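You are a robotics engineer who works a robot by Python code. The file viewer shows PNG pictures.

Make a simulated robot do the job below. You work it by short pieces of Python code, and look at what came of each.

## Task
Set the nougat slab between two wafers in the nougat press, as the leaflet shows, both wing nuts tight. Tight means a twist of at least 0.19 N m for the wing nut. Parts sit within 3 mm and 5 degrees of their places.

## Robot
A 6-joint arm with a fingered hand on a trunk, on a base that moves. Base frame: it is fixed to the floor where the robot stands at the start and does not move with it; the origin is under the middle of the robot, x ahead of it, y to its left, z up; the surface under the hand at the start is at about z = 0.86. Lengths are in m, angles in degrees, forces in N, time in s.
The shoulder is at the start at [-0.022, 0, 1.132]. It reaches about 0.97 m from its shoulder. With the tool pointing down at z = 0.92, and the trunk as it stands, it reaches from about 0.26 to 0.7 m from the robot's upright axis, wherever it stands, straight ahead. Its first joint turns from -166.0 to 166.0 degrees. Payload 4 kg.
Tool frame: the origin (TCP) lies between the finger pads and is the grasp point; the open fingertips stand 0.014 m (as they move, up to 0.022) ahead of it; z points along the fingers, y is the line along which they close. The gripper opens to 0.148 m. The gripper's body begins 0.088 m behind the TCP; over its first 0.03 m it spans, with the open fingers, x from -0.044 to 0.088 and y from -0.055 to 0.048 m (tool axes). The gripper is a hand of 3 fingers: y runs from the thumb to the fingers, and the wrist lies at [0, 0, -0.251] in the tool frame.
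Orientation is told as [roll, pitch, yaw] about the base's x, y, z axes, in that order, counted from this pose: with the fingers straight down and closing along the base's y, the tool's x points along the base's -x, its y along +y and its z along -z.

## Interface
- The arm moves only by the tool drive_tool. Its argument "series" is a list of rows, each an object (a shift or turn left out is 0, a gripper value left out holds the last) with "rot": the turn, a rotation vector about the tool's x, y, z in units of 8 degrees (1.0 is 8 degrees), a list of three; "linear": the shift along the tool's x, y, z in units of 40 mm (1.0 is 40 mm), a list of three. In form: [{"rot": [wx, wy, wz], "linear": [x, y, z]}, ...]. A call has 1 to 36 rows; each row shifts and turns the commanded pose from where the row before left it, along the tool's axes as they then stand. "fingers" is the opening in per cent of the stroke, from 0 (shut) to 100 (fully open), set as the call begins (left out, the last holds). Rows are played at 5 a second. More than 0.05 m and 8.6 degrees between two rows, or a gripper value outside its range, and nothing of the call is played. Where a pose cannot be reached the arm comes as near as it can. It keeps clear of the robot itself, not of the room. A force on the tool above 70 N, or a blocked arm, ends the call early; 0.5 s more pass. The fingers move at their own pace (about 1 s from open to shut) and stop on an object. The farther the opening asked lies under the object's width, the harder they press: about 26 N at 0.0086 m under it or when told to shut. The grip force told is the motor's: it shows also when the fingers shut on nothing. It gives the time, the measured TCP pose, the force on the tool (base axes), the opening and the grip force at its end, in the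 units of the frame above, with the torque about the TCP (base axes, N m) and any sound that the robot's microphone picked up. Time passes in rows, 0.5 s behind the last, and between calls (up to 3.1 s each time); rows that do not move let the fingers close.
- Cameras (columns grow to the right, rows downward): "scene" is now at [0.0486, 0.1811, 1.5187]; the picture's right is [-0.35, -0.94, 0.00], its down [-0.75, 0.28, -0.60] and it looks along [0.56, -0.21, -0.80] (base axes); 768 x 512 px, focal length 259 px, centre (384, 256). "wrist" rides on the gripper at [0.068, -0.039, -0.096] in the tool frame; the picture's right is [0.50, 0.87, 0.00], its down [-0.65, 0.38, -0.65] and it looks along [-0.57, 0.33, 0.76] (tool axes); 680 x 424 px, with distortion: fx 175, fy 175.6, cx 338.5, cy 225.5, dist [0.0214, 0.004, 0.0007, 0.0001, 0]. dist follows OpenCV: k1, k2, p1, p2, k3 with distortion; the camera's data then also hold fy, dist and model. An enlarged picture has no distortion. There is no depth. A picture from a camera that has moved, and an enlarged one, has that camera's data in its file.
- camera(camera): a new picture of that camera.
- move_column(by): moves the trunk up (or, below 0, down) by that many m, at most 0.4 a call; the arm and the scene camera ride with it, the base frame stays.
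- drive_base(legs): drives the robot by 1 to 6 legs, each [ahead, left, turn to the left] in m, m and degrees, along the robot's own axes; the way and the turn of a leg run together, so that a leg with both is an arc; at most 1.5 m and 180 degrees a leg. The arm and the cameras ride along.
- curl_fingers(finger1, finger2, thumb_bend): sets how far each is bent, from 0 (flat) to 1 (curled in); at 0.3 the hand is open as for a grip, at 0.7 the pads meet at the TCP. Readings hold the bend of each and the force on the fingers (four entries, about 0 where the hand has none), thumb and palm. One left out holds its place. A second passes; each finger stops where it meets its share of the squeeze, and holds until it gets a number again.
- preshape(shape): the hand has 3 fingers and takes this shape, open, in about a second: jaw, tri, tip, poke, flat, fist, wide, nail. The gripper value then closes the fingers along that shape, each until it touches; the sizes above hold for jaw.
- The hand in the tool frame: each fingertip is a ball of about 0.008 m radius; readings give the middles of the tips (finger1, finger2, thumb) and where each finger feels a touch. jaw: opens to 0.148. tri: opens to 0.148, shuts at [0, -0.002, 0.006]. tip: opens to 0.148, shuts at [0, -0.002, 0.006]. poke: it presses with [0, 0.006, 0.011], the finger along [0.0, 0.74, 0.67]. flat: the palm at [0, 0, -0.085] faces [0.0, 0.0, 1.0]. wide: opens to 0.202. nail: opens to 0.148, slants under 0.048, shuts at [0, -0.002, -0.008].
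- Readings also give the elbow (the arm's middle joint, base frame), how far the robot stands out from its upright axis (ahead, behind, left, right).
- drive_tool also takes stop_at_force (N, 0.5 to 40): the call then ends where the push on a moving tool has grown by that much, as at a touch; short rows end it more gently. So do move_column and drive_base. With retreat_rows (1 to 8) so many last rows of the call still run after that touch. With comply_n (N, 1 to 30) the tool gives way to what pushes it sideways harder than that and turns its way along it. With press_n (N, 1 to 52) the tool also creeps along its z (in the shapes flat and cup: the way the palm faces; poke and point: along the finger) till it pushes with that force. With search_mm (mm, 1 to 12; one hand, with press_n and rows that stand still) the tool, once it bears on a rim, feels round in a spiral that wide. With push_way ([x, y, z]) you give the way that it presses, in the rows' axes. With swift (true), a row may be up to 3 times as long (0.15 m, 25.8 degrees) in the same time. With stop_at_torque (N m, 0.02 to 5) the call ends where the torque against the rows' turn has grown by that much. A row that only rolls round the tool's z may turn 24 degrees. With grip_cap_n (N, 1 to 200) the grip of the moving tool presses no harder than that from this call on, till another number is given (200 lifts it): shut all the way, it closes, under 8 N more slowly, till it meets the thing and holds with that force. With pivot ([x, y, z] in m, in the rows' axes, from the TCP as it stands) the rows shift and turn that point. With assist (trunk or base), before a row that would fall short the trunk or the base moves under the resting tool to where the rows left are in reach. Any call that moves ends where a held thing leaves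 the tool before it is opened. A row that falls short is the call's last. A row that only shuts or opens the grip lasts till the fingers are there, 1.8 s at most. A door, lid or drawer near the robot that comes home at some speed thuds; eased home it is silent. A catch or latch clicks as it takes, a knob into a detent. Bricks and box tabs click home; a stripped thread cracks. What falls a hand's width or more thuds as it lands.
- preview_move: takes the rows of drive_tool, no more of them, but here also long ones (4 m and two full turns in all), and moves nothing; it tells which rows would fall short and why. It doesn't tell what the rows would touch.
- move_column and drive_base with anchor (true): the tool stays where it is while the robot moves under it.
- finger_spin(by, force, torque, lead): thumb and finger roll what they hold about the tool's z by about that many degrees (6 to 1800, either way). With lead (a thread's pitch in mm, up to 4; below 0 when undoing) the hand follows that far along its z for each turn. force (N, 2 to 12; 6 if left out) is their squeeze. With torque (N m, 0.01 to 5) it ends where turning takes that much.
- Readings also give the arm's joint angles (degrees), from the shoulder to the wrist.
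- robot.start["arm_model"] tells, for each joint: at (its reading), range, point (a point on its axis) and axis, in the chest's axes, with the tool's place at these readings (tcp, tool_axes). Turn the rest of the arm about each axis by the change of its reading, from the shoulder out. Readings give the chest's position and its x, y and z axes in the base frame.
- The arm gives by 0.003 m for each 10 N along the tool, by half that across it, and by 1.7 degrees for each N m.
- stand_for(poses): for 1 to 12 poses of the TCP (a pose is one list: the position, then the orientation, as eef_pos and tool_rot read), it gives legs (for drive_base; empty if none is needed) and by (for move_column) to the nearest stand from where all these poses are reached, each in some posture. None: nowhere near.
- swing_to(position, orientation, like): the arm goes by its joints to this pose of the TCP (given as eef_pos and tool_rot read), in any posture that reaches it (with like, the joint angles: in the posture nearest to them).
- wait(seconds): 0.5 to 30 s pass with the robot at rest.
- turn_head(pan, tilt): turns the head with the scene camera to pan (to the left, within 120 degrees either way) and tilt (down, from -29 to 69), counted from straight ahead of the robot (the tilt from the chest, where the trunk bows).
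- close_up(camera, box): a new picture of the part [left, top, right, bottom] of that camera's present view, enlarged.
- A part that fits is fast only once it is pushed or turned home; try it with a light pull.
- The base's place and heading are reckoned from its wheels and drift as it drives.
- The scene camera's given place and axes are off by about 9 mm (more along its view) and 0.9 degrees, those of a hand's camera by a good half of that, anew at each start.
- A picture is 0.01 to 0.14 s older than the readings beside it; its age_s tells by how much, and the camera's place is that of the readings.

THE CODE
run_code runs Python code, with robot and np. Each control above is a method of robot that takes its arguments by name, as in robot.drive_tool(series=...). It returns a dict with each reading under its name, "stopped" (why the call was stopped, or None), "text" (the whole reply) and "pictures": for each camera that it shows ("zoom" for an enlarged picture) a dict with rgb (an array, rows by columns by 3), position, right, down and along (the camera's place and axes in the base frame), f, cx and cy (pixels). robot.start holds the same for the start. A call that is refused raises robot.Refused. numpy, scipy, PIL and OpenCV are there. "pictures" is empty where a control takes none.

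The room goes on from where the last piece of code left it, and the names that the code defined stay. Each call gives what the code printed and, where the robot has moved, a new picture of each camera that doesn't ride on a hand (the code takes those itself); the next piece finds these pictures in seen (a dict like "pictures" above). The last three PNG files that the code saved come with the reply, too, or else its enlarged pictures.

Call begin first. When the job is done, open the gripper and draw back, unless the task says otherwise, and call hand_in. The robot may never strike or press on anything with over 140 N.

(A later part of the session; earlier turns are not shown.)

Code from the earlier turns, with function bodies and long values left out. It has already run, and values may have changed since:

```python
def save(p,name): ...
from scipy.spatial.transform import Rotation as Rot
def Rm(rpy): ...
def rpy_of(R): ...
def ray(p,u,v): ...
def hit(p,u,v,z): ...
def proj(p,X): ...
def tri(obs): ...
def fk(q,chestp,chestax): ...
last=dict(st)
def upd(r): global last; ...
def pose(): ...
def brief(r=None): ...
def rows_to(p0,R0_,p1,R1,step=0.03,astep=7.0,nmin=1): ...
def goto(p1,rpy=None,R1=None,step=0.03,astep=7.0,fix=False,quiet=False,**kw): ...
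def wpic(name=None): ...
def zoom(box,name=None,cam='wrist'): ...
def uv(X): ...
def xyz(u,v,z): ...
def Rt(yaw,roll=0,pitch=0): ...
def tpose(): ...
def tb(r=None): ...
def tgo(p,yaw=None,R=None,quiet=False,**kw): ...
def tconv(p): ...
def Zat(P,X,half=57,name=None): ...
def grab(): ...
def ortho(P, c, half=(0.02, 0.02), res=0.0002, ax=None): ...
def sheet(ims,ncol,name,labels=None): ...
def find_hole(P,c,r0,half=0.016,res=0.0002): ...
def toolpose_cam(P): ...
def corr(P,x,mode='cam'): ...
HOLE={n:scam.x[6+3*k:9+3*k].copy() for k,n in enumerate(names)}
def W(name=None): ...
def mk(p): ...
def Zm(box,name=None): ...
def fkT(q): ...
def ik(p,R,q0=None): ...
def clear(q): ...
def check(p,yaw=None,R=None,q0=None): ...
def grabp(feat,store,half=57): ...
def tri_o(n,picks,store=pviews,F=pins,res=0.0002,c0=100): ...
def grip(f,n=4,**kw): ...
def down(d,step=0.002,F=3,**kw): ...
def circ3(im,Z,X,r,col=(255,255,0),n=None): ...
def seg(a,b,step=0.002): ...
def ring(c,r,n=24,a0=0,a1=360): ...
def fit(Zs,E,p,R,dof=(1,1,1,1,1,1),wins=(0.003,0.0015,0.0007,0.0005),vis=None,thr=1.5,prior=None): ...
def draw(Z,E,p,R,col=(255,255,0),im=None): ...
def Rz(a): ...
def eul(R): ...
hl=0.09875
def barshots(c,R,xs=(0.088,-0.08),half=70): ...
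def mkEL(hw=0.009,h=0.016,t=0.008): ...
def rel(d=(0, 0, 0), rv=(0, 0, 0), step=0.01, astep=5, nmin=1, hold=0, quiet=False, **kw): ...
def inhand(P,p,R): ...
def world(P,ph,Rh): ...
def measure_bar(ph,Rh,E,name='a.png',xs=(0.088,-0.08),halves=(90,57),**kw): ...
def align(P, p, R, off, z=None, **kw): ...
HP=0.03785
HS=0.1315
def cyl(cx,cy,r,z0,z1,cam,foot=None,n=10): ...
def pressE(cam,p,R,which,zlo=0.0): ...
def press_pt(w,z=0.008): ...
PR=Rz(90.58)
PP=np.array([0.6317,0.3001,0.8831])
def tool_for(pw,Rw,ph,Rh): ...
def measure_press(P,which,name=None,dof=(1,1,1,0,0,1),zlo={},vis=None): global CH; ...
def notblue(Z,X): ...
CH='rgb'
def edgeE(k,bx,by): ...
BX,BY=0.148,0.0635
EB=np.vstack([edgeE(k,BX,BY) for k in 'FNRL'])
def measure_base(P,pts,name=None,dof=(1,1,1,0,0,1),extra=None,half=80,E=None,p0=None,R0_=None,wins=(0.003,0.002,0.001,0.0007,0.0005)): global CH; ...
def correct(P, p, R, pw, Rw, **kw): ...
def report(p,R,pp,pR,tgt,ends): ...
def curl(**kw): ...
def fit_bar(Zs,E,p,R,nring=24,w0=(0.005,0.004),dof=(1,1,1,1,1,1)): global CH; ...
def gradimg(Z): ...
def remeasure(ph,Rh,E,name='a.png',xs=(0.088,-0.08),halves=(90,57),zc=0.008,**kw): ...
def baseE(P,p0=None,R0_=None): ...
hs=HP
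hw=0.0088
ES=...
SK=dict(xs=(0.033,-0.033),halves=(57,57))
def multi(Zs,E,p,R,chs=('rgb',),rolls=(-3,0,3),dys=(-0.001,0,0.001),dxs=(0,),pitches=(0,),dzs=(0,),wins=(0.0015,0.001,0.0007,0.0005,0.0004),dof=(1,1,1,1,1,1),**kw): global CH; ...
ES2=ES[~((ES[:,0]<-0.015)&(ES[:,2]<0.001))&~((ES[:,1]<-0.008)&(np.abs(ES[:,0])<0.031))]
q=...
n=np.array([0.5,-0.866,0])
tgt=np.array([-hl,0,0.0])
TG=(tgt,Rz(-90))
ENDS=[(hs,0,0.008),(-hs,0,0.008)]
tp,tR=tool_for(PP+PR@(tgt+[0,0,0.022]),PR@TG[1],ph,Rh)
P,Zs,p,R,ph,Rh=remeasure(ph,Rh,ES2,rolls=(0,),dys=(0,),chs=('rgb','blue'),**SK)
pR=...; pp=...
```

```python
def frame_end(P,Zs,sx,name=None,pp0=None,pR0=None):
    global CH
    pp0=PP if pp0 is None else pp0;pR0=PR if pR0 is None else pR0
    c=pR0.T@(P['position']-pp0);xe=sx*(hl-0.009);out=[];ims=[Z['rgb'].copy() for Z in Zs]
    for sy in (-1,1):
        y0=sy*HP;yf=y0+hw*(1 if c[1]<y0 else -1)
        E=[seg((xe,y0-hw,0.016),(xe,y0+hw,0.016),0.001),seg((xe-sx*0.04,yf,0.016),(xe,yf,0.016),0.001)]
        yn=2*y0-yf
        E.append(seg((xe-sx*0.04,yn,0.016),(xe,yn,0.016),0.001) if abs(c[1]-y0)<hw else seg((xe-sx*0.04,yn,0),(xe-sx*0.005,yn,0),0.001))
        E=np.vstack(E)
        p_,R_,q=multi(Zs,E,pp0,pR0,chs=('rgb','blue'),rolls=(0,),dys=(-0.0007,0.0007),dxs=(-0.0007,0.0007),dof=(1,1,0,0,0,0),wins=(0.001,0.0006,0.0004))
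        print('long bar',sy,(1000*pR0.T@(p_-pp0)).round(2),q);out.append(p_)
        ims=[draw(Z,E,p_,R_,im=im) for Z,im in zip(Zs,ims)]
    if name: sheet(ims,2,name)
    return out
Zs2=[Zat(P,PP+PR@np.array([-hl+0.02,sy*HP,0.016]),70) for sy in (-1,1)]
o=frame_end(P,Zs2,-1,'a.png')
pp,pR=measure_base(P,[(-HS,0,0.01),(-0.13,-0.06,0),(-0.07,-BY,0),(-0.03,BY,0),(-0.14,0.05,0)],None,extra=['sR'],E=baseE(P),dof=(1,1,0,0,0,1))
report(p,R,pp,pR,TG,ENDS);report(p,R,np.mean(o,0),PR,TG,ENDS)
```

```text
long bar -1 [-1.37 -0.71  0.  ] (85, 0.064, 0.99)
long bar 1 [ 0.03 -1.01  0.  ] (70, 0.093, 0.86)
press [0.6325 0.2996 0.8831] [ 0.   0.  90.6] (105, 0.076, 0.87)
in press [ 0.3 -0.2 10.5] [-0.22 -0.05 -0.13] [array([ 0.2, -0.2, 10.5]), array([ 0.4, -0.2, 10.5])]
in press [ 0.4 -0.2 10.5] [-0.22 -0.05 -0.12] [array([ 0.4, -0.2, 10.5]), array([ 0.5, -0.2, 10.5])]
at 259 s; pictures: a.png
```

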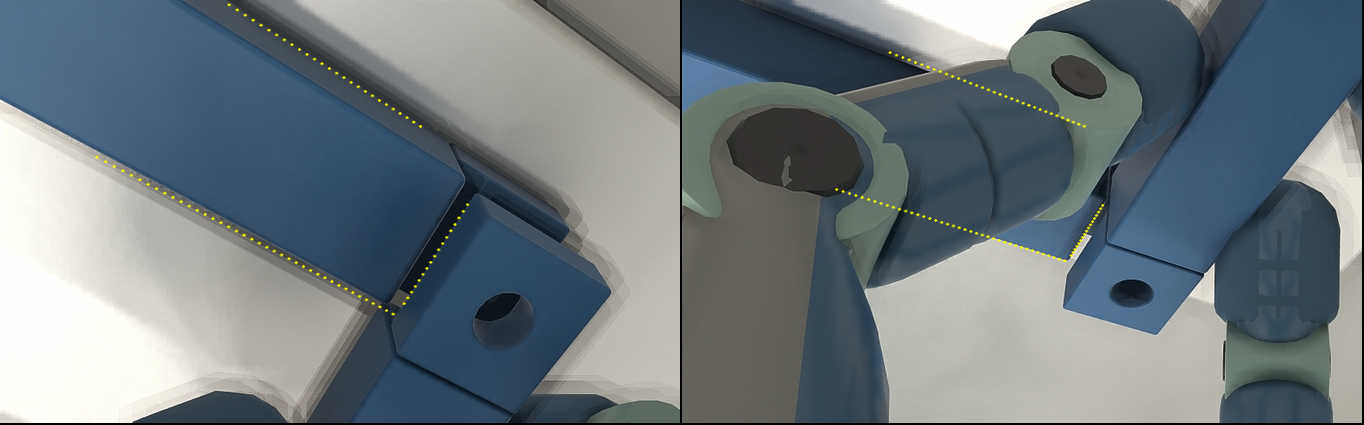

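```python
rel((0,-0.0006,-0.001),hold=1)
rel((0,0,-0.009),step=0.001,stop_at_force=2.5);print(last['finger forces'])
P,Zs,p,R,ph,Rh=remeasure(ph,Rh,ES2,rolls=(-3,0,3),dys=(0,),dzs=(0,0.002),chs=('rgb',),**SK);report(p,R,PP,PR,TG,ENDS)
```

```text
t 259.0 uvz [0.6348 0.1971 0.9106] rpy [   3.5    0.3 -179.8] F [-0.1 -0.6 -0.6] T [ 0.01 -0.    0.05] w 0.0203 ff 2.8 j7 91.1 stop None 
t 261.3 uvz [0.6334 0.1982 0.9026] rpy [   3.5    0.5 -179.8] F [-0.9  0.3 -0.5] T [-0.   -0.01 -0.02] w 0.0203 ff 2.3 j7 91.3 stop None 
[1.2, 1.2, 0.1, 0.0, 2.4, 0.0]
world [0.633  0.2008 0.8845] [0.3  0.27 0.46] (155, 0.041, 0.92) hand [-0.0014 -0.0054  0.0178] [ 3.91 -0.64 -0.34]
in press [-0.6 -0.3  1.4] [ 0.3   0.27 -0.12] [array([-0.7, -0.3,  1.2]), array([-0.6, -0.3,  1.5])]
at 261 s; pictures: scene, a.png
```

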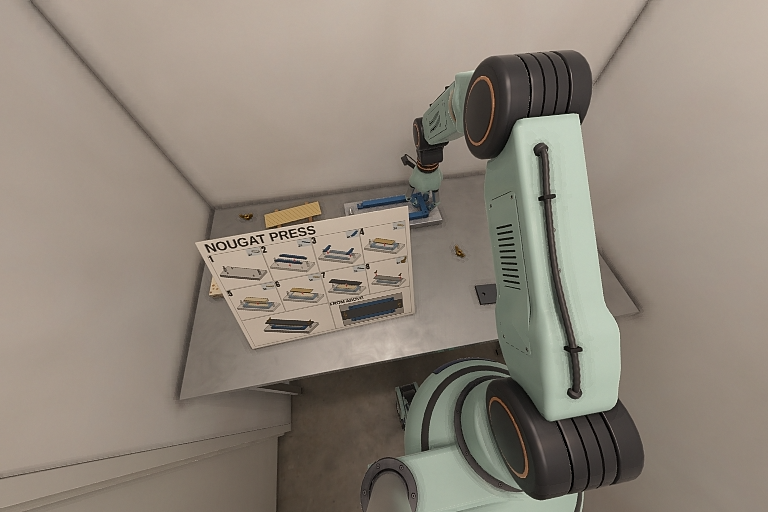

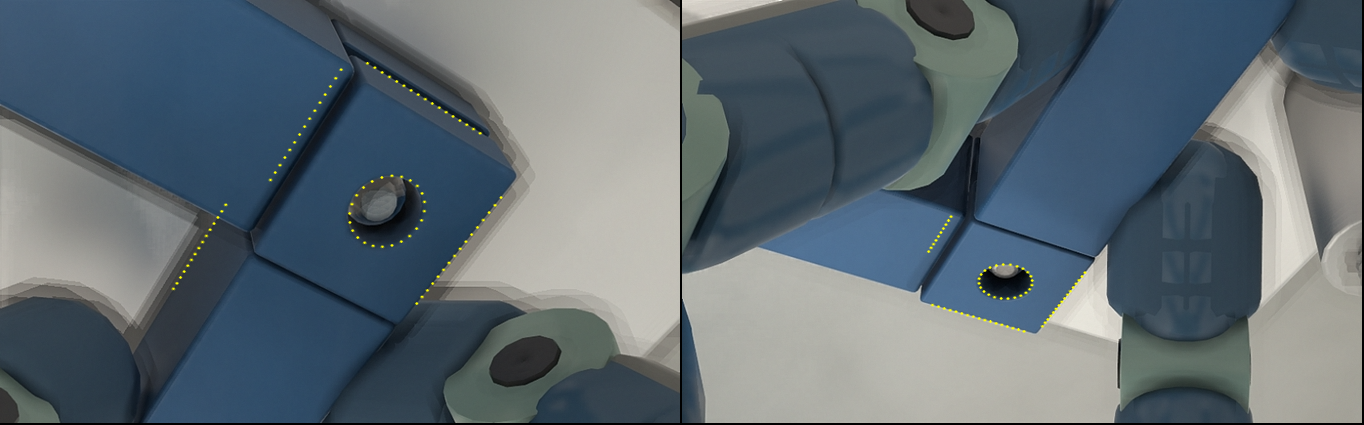

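```python
rel((0,0,-0.0013),hold=1)
curl(thumb_bend=0.57)
rel((0,-0.002,0.001),hold=1)
rel((0,0,0.03),step=0.005,stop_at_force=3)
rel((0,0,0.045),step=0.015,hold=1)
P=W('b.png')
c=(HOLE['S2a']+HOLE['S2b'])/2;c[2]=0.86;d=HOLE['S2a']-HOLE['S2b'];ang=np.degrees(np.arctan2(d[1],d[0]));yaw=ang-180
tp=c+Rt(yaw)@np.array([0,0.011,0])
tgo([tp[0],tp[1],0.97],yaw=yaw)
grip(15,4);curl(thumb_bend=0.55)
tgo([tp[0],tp[1],0.9],yaw=yaw,step=0.015);upd(robot.wait(seconds=0.5))
P=W();ph,Rh=inhand(P,c,Rz(ang))
P,Zs,p,R,ph,Rh=remeasure(ph,Rh,ES,rolls=(0,),dys=(-0.002,0,0.002),dxs=(-0.001,0.001),dof=(1,1,1,0,0,1),**SK)
```

```text
t 261.8 uvz [0.6346 0.1979 0.9015] rpy [   3.5    0.5 -179.8] F [-0.1  0.7 -0.6] T [-0.02  0.01  0.02] w 0.0203 ff 2.1 j7 91.3 stop None 
0.0293 0.6 [0.63, 0.64, 0.57] [0.7, 0.5, 0.1, 0.0, 0.0, 0.0] [[0.0177, 0.0118, 0.0058], [-0.017, 0.0111, 0.0055], [0.0002, -0.0313, 0.0063]] [[0.018, 0.0027, 0.0061], [-0.0168, 0.0041, 0.0048], None]
t 263.7 uvz [0.6344 0.1953 0.9022] rpy [   3.5    0.5 -179.8] F [0.5 0.  0.2] T [-0.03  0.01  0.  ] w 0.0315 ff 0.0 j7 91.0 stop stopped in row 2: the held thing left the tool; the commanded pose is now the measured one 
t 265.6 uvz [0.6329 0.1941 0.9333] rpy [   3.5    0.5 -179.8] F [ 0.1 -0.4 -1.1] T [0.01 0.   0.02] w 0.0315 ff 0.1 j7 90.7 stop None 
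t 266.9 uvz [0.6336 0.1946 0.9771] rpy [   3.5    0.5 -179.8] F [ 0.  -1.  -0.4] T [ 0.02 -0.04 -0.01] w 0.0315 ff 0.1 j7 90.2 stop None 
t 269.6 uvz [ 0.4358 -0.0588  0.9712] rpy [   0.1    0.1 -103.7] F [ 0.9  0.1 -0.6] T [ 0.01 -0.   -0.01] w 0.0311 ff 0.1 j7 -26.4 stop None 
0.0335 0.0 [0.64, 0.64, 0.55] [0.0, 0.1, 0.0, 0.0, 0.0, 0.0] [[0.0172, 0.0097, 0.0058], [-0.0167, 0.0102, 0.0064], [-0.0003, -0.0361, 0.0056]] None
t 273.4 uvz [ 0.4359 -0.0602  0.8993] rpy [   0.1    0.  -103.1] F [ 0.  -0.3 -0.4] T [ 0.01 -0.   -0.04] w 0.0338 ff 0.0 j7 -27.4 stop None 
world [ 0.4264 -0.058   0.8599] [ 0.    0.   76.45] (180, 0.039, 0.99) hand [ 0.001  -0.0113  0.0396] [ 0.09 -0.15  0.32]
at 274 s; pictures: scene, b.png, a.png
```

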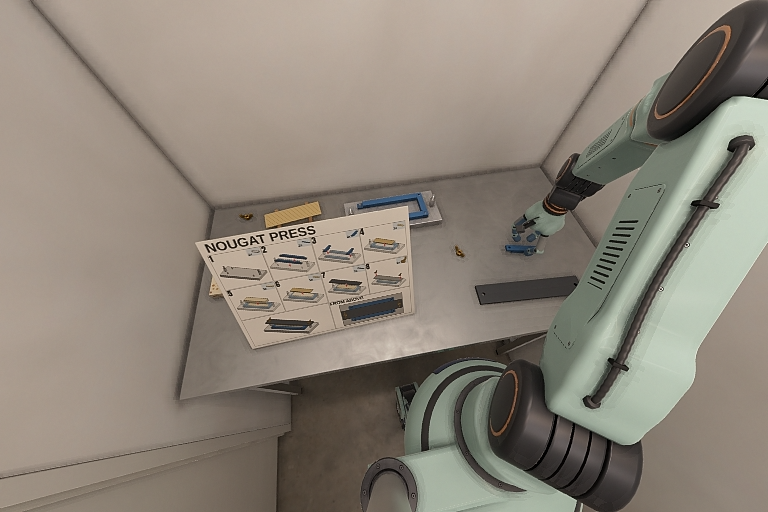

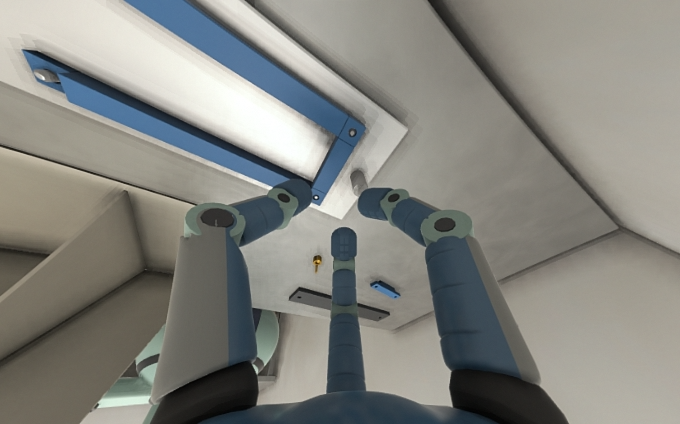

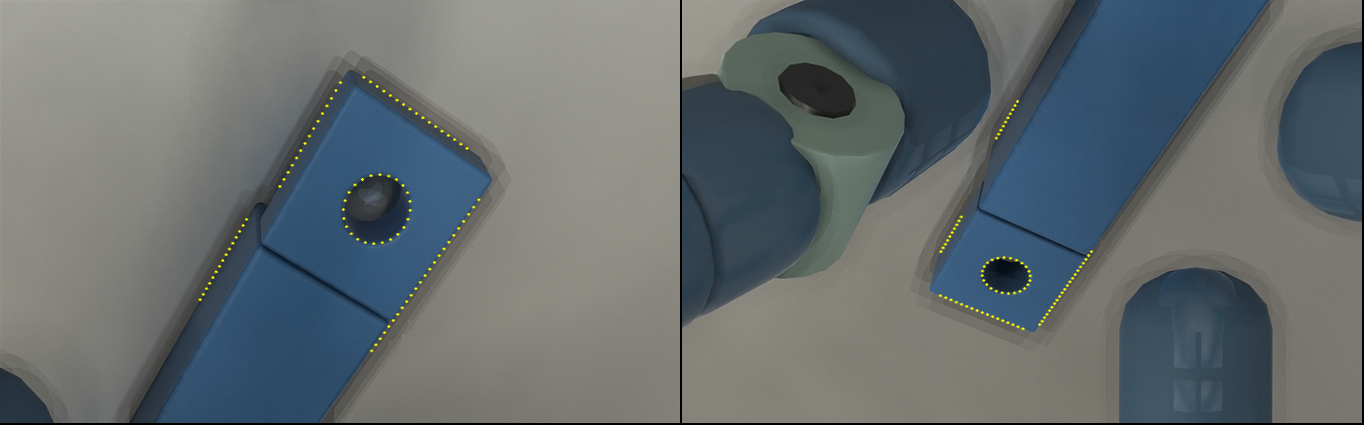

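```python
align(P,p,R,(0,-0.012),z=P['cp'][2]-0.013,step=0.006)
r=rel((0,0,-0.0095),step=0.0015,stop_at_force=3,grip_cap_n=8)
P=W();ph,Rh=inhand(P,p,R)
P,Zs,p,R,ph,Rh=remeasure(ph,Rh,ES,rolls=(0,),dxs=(-0.001,0.001),dof=(1,1,1,0,0,1),**SK)
align(P,p,R,(0,-0.0072),hold=1)
curl(thumb_bend=0.595);curl(thumb_bend=0.635)
rel((0,0,0.015),step=0.004,hold=3);print(last['finger forces'],last['fingertips'],last['mean force'])
ph=np.array([0,-0.0052,ph[2]-0.0005]);Rh=Rot.from_euler('x',2,degrees=True).as_matrix()@np.diag([1.,-1,-1])
P,Zs,p,R,ph,Rh=remeasure(ph,Rh,ES2,dxs=(-0.001,0.001),chs=('rgb','blue'),**SK)
```

```text
t 275.0 uvz [ 0.4363 -0.0581  0.8854] rpy [  -0.5   -0.1 -103.6] F [ 0.4 -0.4 -0.1] T [-0.02 -0.02  0.  ] w 0.0338 ff 0.0 j7 -26.4 stop None 
t 276.6 uvz [ 0.4373 -0.0593  0.8775] rpy [  -0.5   -0.1 -103.6] F [ 0.3 -0.2 -0.2] T [ 0.01 -0.04  0.02] w 0.0338 ff 0.1 j7 -26.3 stop None 
world [ 0.4273 -0.0577  0.8595] [ 0.    0.   76.45] (180, 0.025, 0.97) hand [-0.0007 -0.0117  0.0176] [-0.38  0.01 -0.21]
t 277.2 uvz [ 0.4327 -0.0579  0.8774] rpy [   0.1   -0.5 -103.2] F [0.4 0.8 0.5] T [ 0.02 -0.   -0.02] w 0.0338 ff 0.1 j7 -26.8 stop None 
0.0269 0.0 [0.64, 0.64, 0.59] [0.0, 0.0, 0.1, 0.0, 0.0, 0.1] [[0.0172, 0.0097, 0.0058], [-0.0167, 0.0102, 0.0064], [0.0002, -0.0281, 0.0056]] None
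0.0207 1.9 [0.64, 0.64, 0.63] [1.0, 1.0, 0.0, 0.1, 2.2, 0.0] [[0.0164, 0.011, 0.0053], [-0.017, 0.011, 0.0057], [0.0006, -0.0218, 0.0055]] [[0.0167, 0.0039, 0.006], [-0.017, 0.0038, 0.0054], [0.0006, -0.0142, 0.0058]]
t 280.5 uvz [ 0.4333 -0.0569  0.8916] rpy [   0.    -0.5 -103.2] F [-0.  -0.4 -0.3] T [ 0.   -0.03 -0.02] w 0.0204 ff 1.7 j7 -26.6 stop None 
[0.8, 1.0, 0.0, 0.1, 1.9, 0.0] [[0.0164, 0.011, 0.0053], [-0.017, 0.011, 0.0057], [0.0006, -0.0218, 0.0055]] [-0.44, 0.05, -0.06]
world [ 0.4277 -0.0579  0.8736] [ 2.76  0.12 76.17] (157, 0.028, 1.0) hand [-0.0005 -0.0057  0.0169] [2.72 0.48 0.62]
at 281 s; pictures: scene, a.png
```

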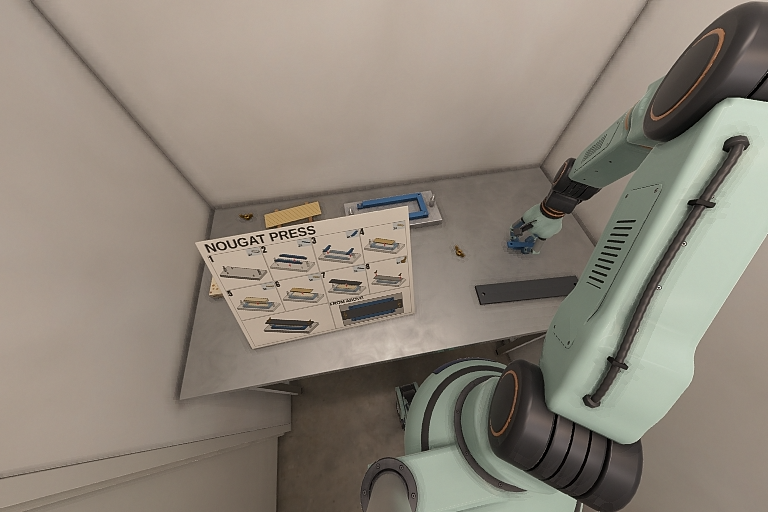

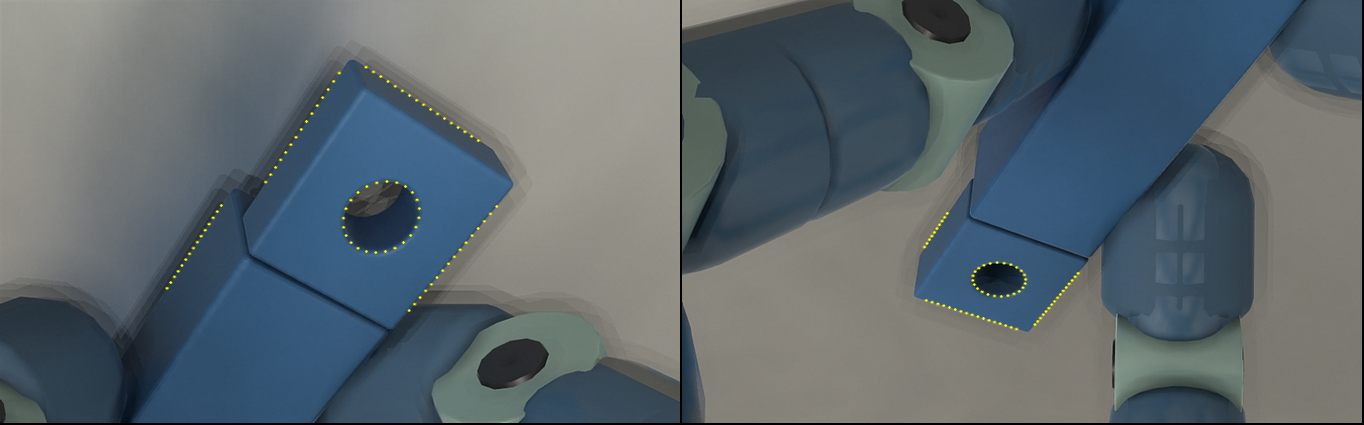

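```python
tgt=np.array([hl,0,0.0]);TG=(tgt,Rz(90));ENDS=[(hs,0,0.008),(-hs,0,0.008)]
rel((0,0,0.08),step=0.015)
tp,tR=tool_for(PP+PR@(tgt+[0,0,0.07]),PR@TG[1],ph,Rh);check(tp,R=tR)
tgo([0.61,0.12,tp[2]],R=tR,step=0.015,astep=6)
tgo(tp,R=tR,step=0.015)
tp,tR=tool_for(PP+PR@(tgt+[0,0,0.02]),PR@TG[1],ph,Rh)
tgo(tp,R=tR,step=0.006,stop_at_force=3);upd(robot.wait(seconds=0.5))
P,Zs,p,R,ph,Rh=remeasure(ph,Rh,ES2,rolls=(0,),dys=(0,),chs=('rgb','blue'),**SK);save(P,'c.png')
report(p,R,PP,PR,TG,ENDS)
ptsL=[(HS,0,0.01),(0.13,0.06,0),(0.07,BY,0),(0.03,-BY,0),(0.14,-0.05,0)]
pp,pR=measure_base(P,ptsL,'b.png',extra=['sL'],E=baseE(P),dof=(1,1,0,0,0,1))
report(p,R,pp,pR,TG,ENDS)
```

```text
t 282.1 uvz [ 0.4322 -0.0587  0.9715] rpy [   0.1   -0.5 -103.2] F [ 0.5  0.1 -1.1] T [0.   0.02 0.  ] w 0.0204 ff 1.4 j7 -26.1 stop None 
[0.6299 0.4037 0.9702] None q [-16.  44.   0.  77.   2.  54. -77.] err 0.0 {'upper': 0.183, 'fore': 0.111, 'wrist': 0.135, 'cam': 0.101, 'fing': 0.14}
t 286.2 uvz [0.6117 0.1198 0.9711] rpy [ 3.1 -0.5  1.1] F [ 0.1  0.  -0.3] T [0.02 0.03 0.01] w 0.0204 ff 1.5 j7 -107.2 stop None 
t 290.4 uvz [0.629  0.4029 0.9682] rpy [ 2.5 -0.4  1.1] F [-0.6 -0.1 -1.3] T [ 0.   -0.01  0.01] w 0.0204 ff 2.1 j7 -76.7 stop None 
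t 292.8 uvz [0.6304 0.4051 0.9205] rpy [ 2.6 -0.5  1.1] F [-0.7 -0.4  0.2] T [ 0.02 -0.02  0.  ] w 0.0204 ff 1.7 j7 -77.0 stop None 
world [0.6324 0.3997 0.9038] [  -0.36    0.01 -179.6 ] (157, 0.028, 0.99) hand [-0.0006 -0.0056  0.017 ] [2.31 0.42 0.59]
in press [ 0.8 -1.7 20.7] [-0.36  0.01 -0.18] [array([ 0.9, -1.7, 20.7]), array([ 0.7, -1.7, 20.7])]
press [0.6327 0.3018 0.8831] [ 0.    0.   90.56] (86, 0.047, 0.87)
in press [-0.9 -0.7 20.7] [-0.36  0.01 -0.16] [array([-0.8, -0.7, 20.7]), array([-1. , -0.7, 20.7])]
at 293 s; pictures: scene, a.png, c.png, b.png
```

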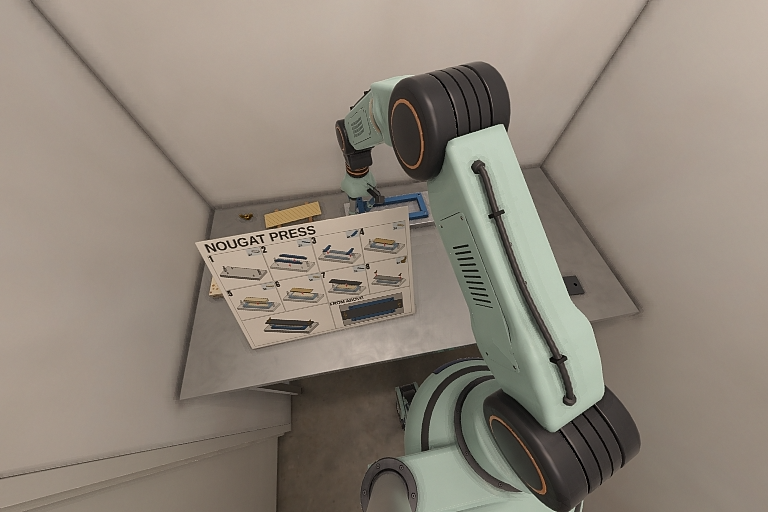

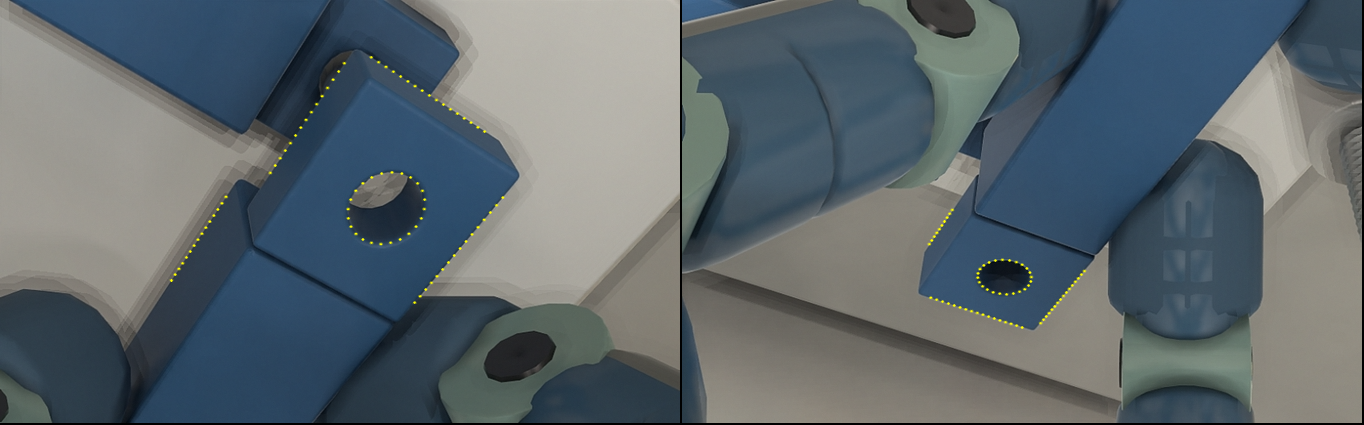

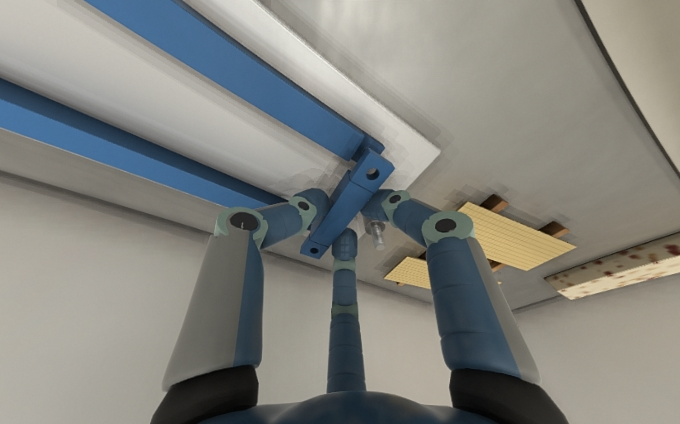

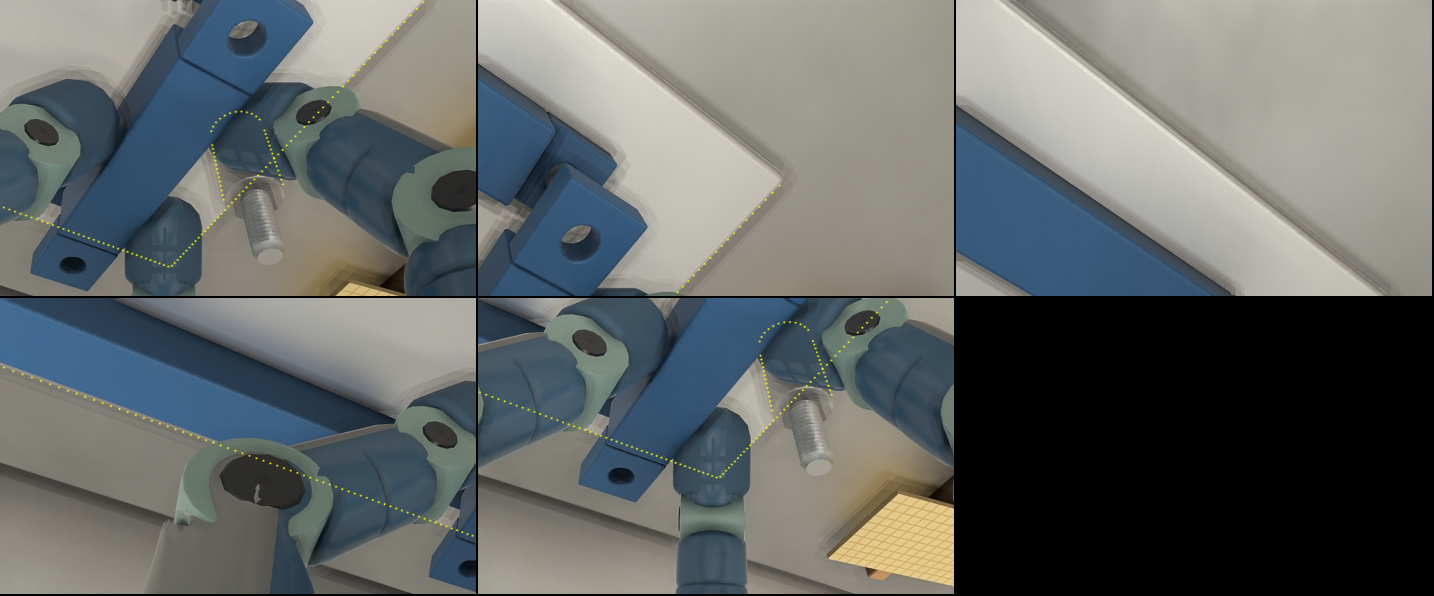

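```python
for dof in [(1,1,0,0,0,1),(1,1,1,0,0,1)]:
    pp,pR=measure_base(P,ptsL,'b.png',extra=['sL'],E=EB,dof=dof);report(p,R,pp,pR,TG,ENDS)
Zs2=[Zat(P,PP+PR@np.array([hl-0.02,sy*HP,0.016]),70) for sy in (-1,1)]
o=frame_end(P,Zs2,1,'a.png',pp,pR)
```

```text
press [0.6326 0.3018 0.8831] [ 0.    0.   90.57] (166, 0.051, 0.93)
in press [-0.9 -0.8 20.7] [-0.36  0.01 -0.17] [array([-0.8, -0.8, 20.7]), array([-1. , -0.8, 20.7])]
press [0.6326 0.3017 0.8833] [ 0.    0.   90.59] (163, 0.04, 0.91)
in press [-0.7 -0.8 20.5] [-0.36  0.01 -0.18] [array([-0.6, -0.8, 20.5]), array([-0.9, -0.8, 20.5])]
long bar -1 [-0.73 -0.48  0.  ] (79, 0.072, 0.78)
long bar 1 [-1.09  0.73  0.  ] (88, 0.079, 1.0)
at 293 s; pictures: b.png, a.png
```

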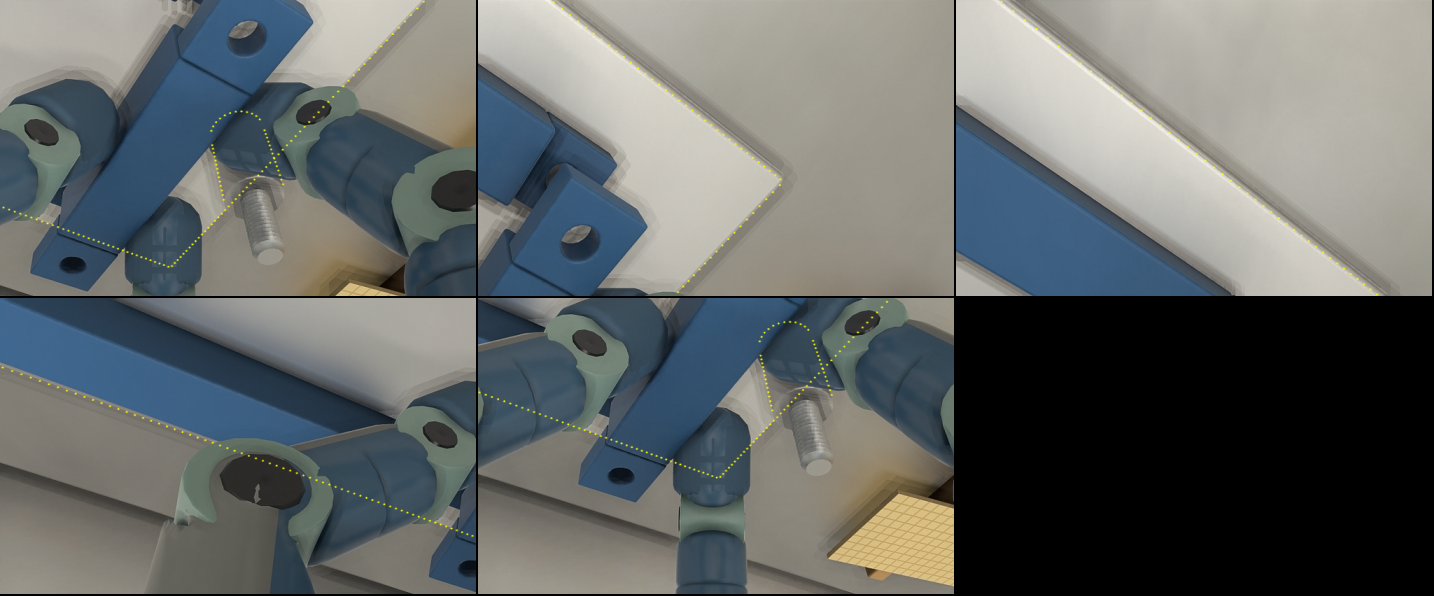

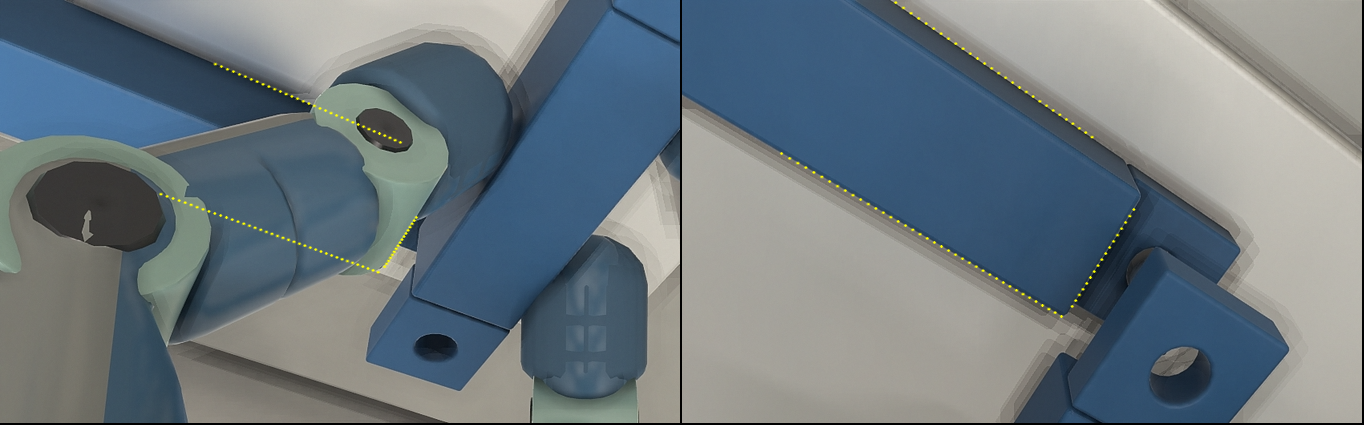

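```python
correct(P,p,R,pp+pR@(tgt+[0.0002,0,0.0105]),pR@TG[1],step=0.003,hold=2)
P,Zs,p,R,ph,Rh=remeasure(ph,Rh,ES2,rolls=(0,),dys=(0,),chs=('rgb','blue'),**SK)
report(p,R,PP,PR,TG,ENDS)
for dof in [(1,1,0,0,0,1),(1,1,1,0,0,1)]:
    pp,pR=measure_base(P,ptsL,None,extra=['sL'],E=EB,dof=dof);report(p,R,pp,pR,TG,ENDS)
```

```text
t 294.5 uvz [0.6291 0.4059 0.9104] rpy [ 2.6 -0.5  1.1] F [ 0.   0.7 -0.6] T [ 0.03 -0.02  0.  ] w 0.0204 ff 1.9 j7 -76.9 stop None 
world [0.6312 0.4002 0.8946] [   1.47   -0.36 -179.43] (157, 0.052, 0.99) hand [-0.0005 -0.0061  0.0167] [4.03 0.69 0.48]
in press [ 1.3 -0.5 11.5] [ 1.47 -0.36 -0.01] [array([ 1.5, -0.6, 11.7]), array([ 1.5, -0.6, 11.2])]
press [0.6319 0.3015 0.8831] [ 0.    0.   90.56] (182, 0.08, 0.77)
in press [-0.1 -0.3 11.5] [ 1.47 -0.36  0.01] [array([ 0.1, -0.4, 11.7]), array([ 0.1, -0.4, 11.2])]
press [0.6323 0.3009 0.8843] [ 0.    0.   90.99] (176, 0.14, 0.69)
in press [ 0.5 -0.6 10.3] [ 1.47 -0.36 -0.42] [array([ 1. , -0.7, 10.5]), array([ 0.4, -0.7, 10.1])]
at 295 s; pictures: scene, a.png
```

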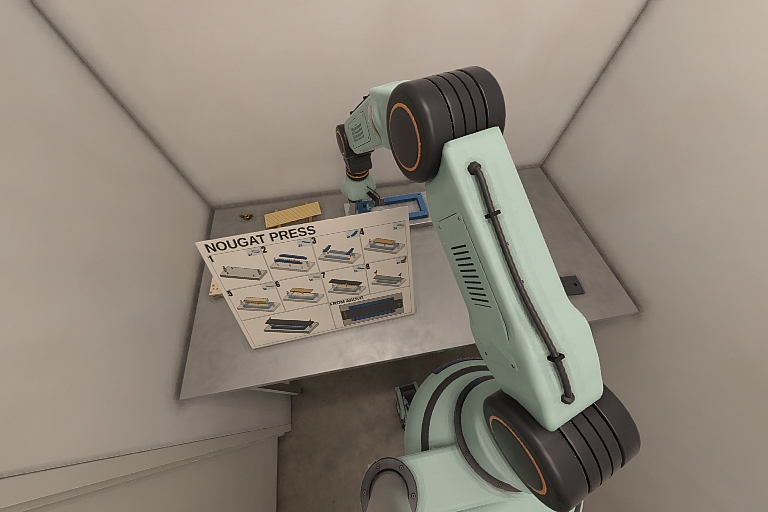

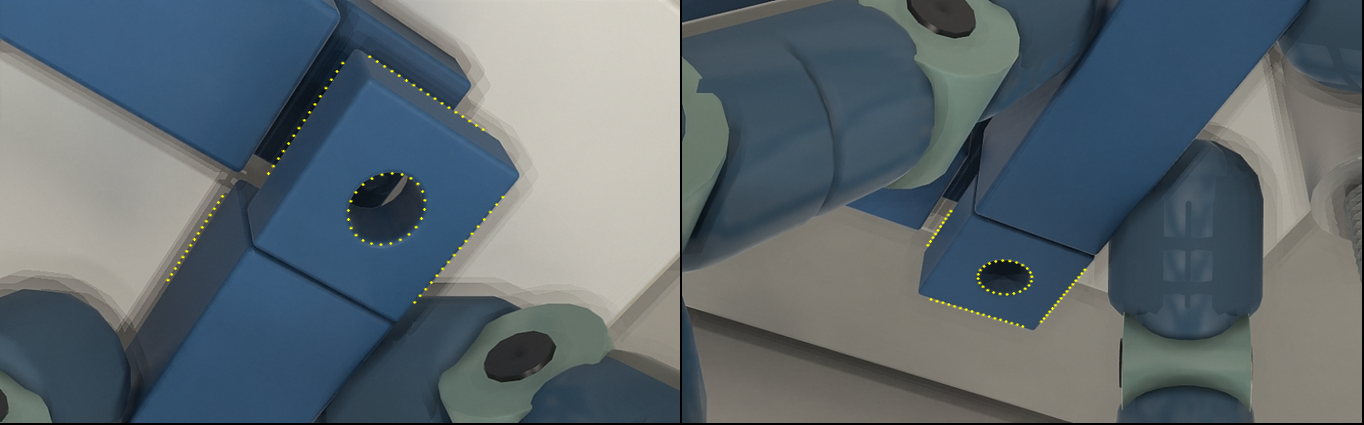

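```python
rel((-0.0005,-0.0003,-0.001),hold=1)
rel((0,0,-0.009),step=0.001,stop_at_force=2.5);print(last['finger forces'])
P,Zs,p,R,ph,Rh=remeasure(ph,Rh,ES2,rolls=(-3,0,3),dys=(0,),dzs=(0,0.002),chs=('rgb',),**SK);report(p,R,pp,PR,TG,ENDS)
```

```text
t 295.0 uvz [0.6299 0.4056 0.91  ] rpy [ 2.6 -0.5  1.1] F [ 0.1  0.8 -0.3] T [-0.01  0.02  0.  ] w 0.0204 ff 2.0 j7 -76.9 stop None 
t 297.3 uvz [0.63   0.4057 0.9005] rpy [ 2.6 -0.5  1.1] F [ 0.9  0.1 -0.1] T [-0.01 -0.02 -0.02] w 0.0204 ff 1.8 j7 -77.0 stop None 
[0.9, 1.0, 0.0, 0.1, 1.9, 0.0]
world [0.6306 0.4009 0.8838] [  -0.27   -0.23 -179.43] (140, 0.031, 0.95) hand [-0.0006 -0.0056  0.017 ] [2.35 0.56 0.55]
in press [ 1.2  0.7 -0.5] [-0.27 -0.23 -0.01] [array([ 1.2,  0.7, -0.3]), array([ 1.2,  0.7, -0.7])]
at 297 s; pictures: scene, a.png
```

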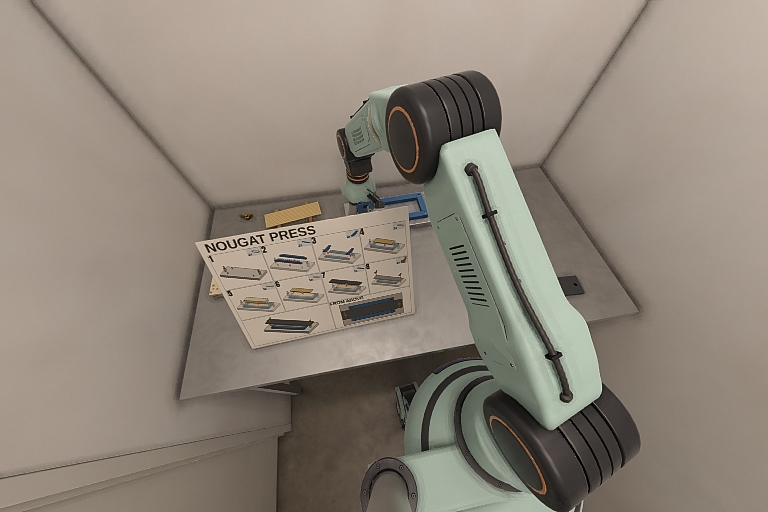

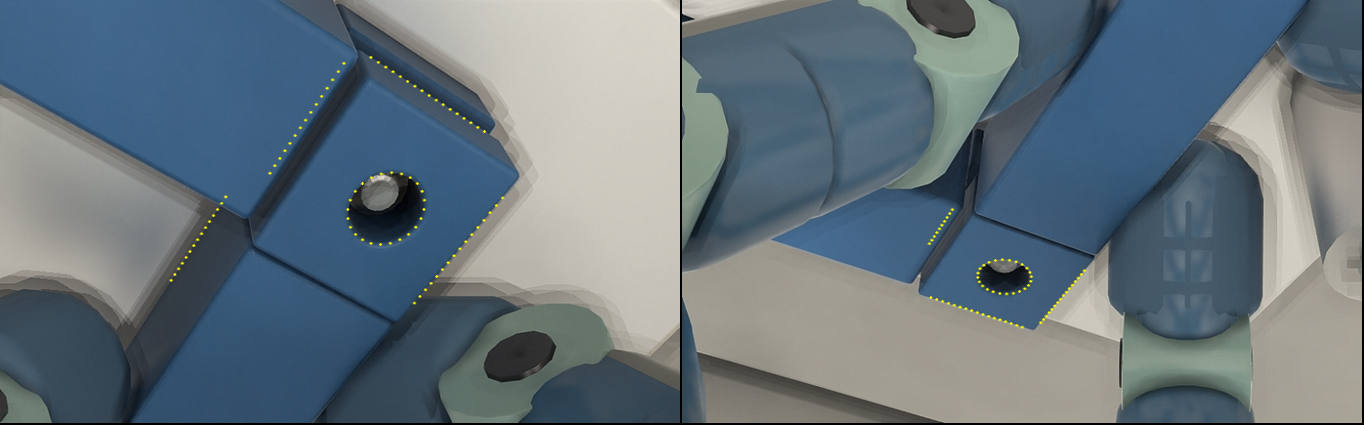

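```python
rel((0,0,-0.0015),hold=1)
curl(thumb_bend=0.57)
rel((0,0.002,0.001),hold=1)
rel((0,0,0.03),step=0.005,stop_at_force=3)
rel((0,0,0.045),step=0.015,hold=1)
grip(100,5)
tgo([0.62,0.33,0.98],yaw=-90);upd(robot.wait(seconds=0.5))
P=W('a.png')
Zs=[Zat(P,PP+PR@np.array([sx*hl,0,0.016]),90 if sx>0 else 57) for sx in (1,-1)]
sheet([Z['rgb'] for Z in Zs],2,'b.png')
```

```text
t 297.7 uvz [0.6317 0.4052 0.8997] rpy [ 2.6 -0.5  1.1] F [0.5 0.8 0.7] T [-0.   -0.01  0.03] w 0.0204 ff 1.9 j7 -77.0 stop None 
0.0315 0.3 [0.64, 0.64, 0.56] [0.3, 0.4, 0.0, 0.1, 0.2, 0.1] [[0.0166, 0.0097, 0.006], [-0.0168, 0.0101, 0.0064], [0.0, -0.0333, 0.006]] [[0.0169, 0.0033, 0.0061], [-0.0171, 0.0028, 0.0064], None]
t 299.6 uvz [0.6303 0.407  0.9005] rpy [ 2.6 -0.5  1.1] F [-0.1 -0.   0.4] T [ 0.03  0.03 -0.03] w 0.0315 ff 0.0 j7 -76.8 stop stopped in row 2: the held thing left the tool; the commanded pose is now the measured one 
t 301.5 uvz [0.6292 0.4079 0.9297] rpy [ 2.6 -0.5  1.1] F [ 0.3 -0.8  0.5] T [ 0.01 -0.    0.03] w 0.0315 ff 0.1 j7 -76.6 stop None 
t 302.7 uvz [0.6292 0.4077 0.9753] rpy [ 2.6 -0.5  1.1] F [-0.6 -0.3  0.5] T [-0.04 -0.02 -0.04] w 0.0315 ff 0.2 j7 -76.3 stop None 
t 308.0 uvz [0.6208 0.3289 0.9799] rpy [  0.    0.2 -89.9] F [ 0.5  0.7 -0.6] T [-0.04 -0.02 -0.02] w 0.1471 ff 0.1 j7 9.9 stop None
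at 308 s; pictures: scene, a.png, b.png
```

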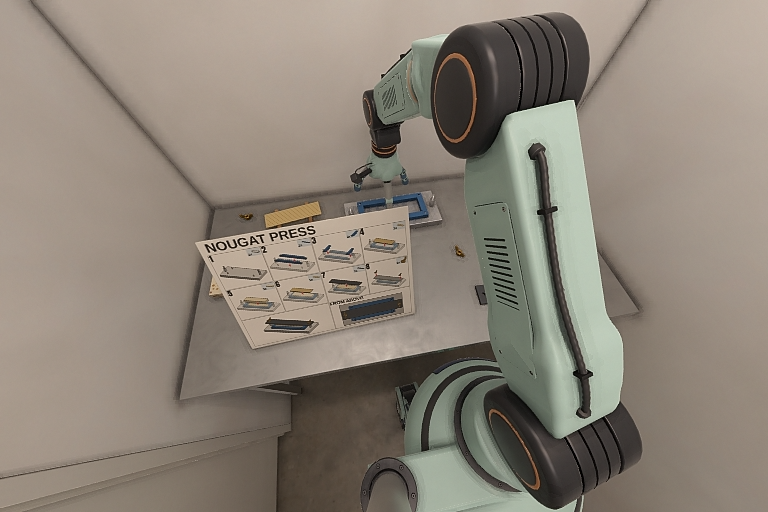

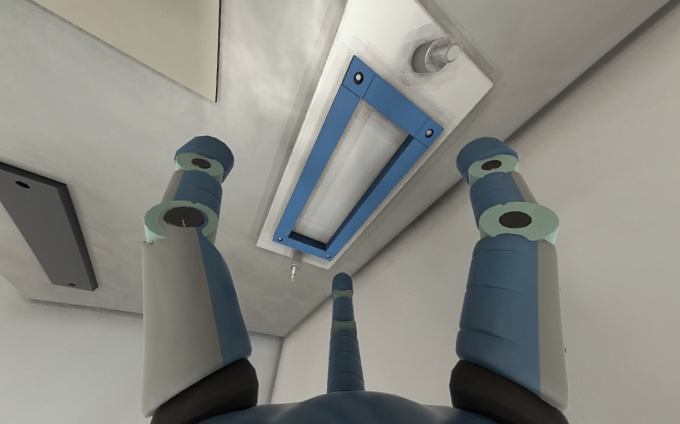

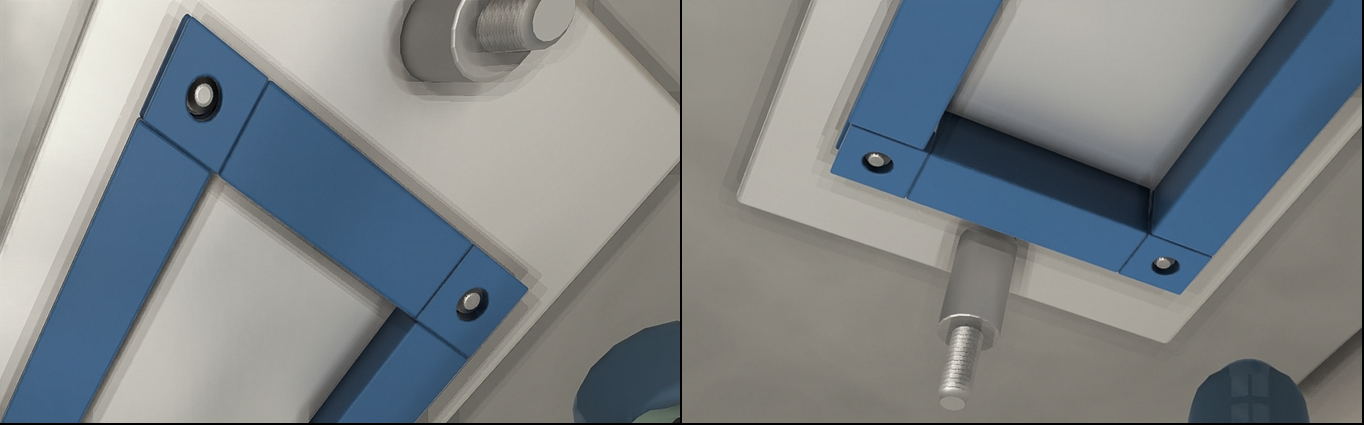

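```python
tgo([0.58,0.30,1.22],yaw=-90)
upd(robot.turn_head(pan=45,tilt=65))
Sn=tconv(robot.camera(camera='scene')['pictures']['scene']);save(Sn,'a.png')
```

```text
t 310.7 uvz [0.5783 0.3025 1.2209] rpy [  0.1   0.2 -90. ] F [-0.2 -0.2  0.5] T [0.   0.01 0.  ] w 0.1471 ff 0.2 j7 7.6 stop None
at 312 s; pictures: scene, a.png
```

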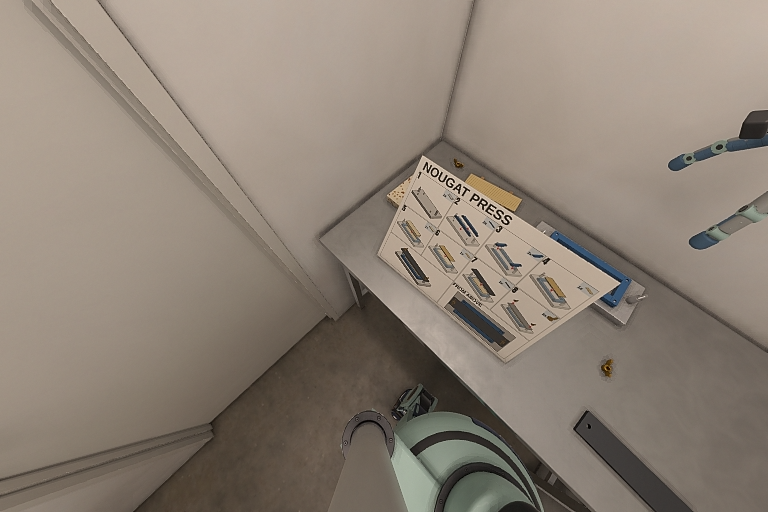

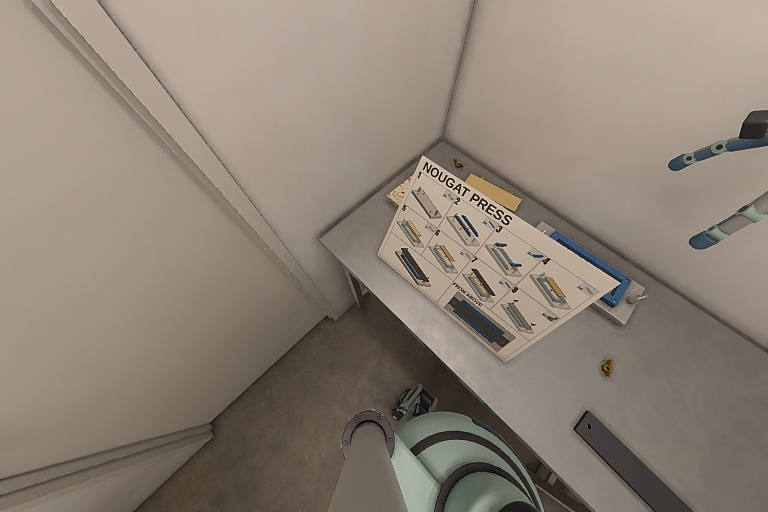

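```python
for n,a,z in [('leg foot',(362,308),0),('door frame foot',(334,320),0),('wall foot',(350,308),0),('door foot',(260,378),0),('frame2',(213,436),0),('wheel',(418,385),0.08),('wheel',(393,410),0.08),('table corner',(318,237),0.86),('back corner',(442,139),0.86),('edge',(450,372),0.86),('edge',(580,500),0.86)]: print(n,hit(Sn,*a,z))
print(last['stands out'],uv(np.r_[last['robot x, y, heading'][:2],0]),last['robot x, y, heading'])
zoom([290,240,460,440],'a.png','scene');
```

```text
leg foot [0.2399 0.8433 0.    ]
door frame foot [0.0761 0.909  0.    ]
wall foot [0.1897 0.8945 0.    ]
door foot [-0.4038  0.9593  0.    ]
frame2 [-0.715   0.9064  0.    ]
wheel [0.1588 0.3401 0.08  ]
wheel [-0.008   0.3551  0.08  ]
table corner [0.1983 0.8936 0.86  ]
back corner [0.7745 0.8874 0.86  ]
edge [0.1838 0.3841 0.86  ]
edge [0.1813 0.0526 0.86  ]
[0.582, 0.26, 0.405, 0.26] [0.049  0.2343 0.    ] [0.1468, 0.1891, -26.7]
at 312 s; pictures: a.png
```

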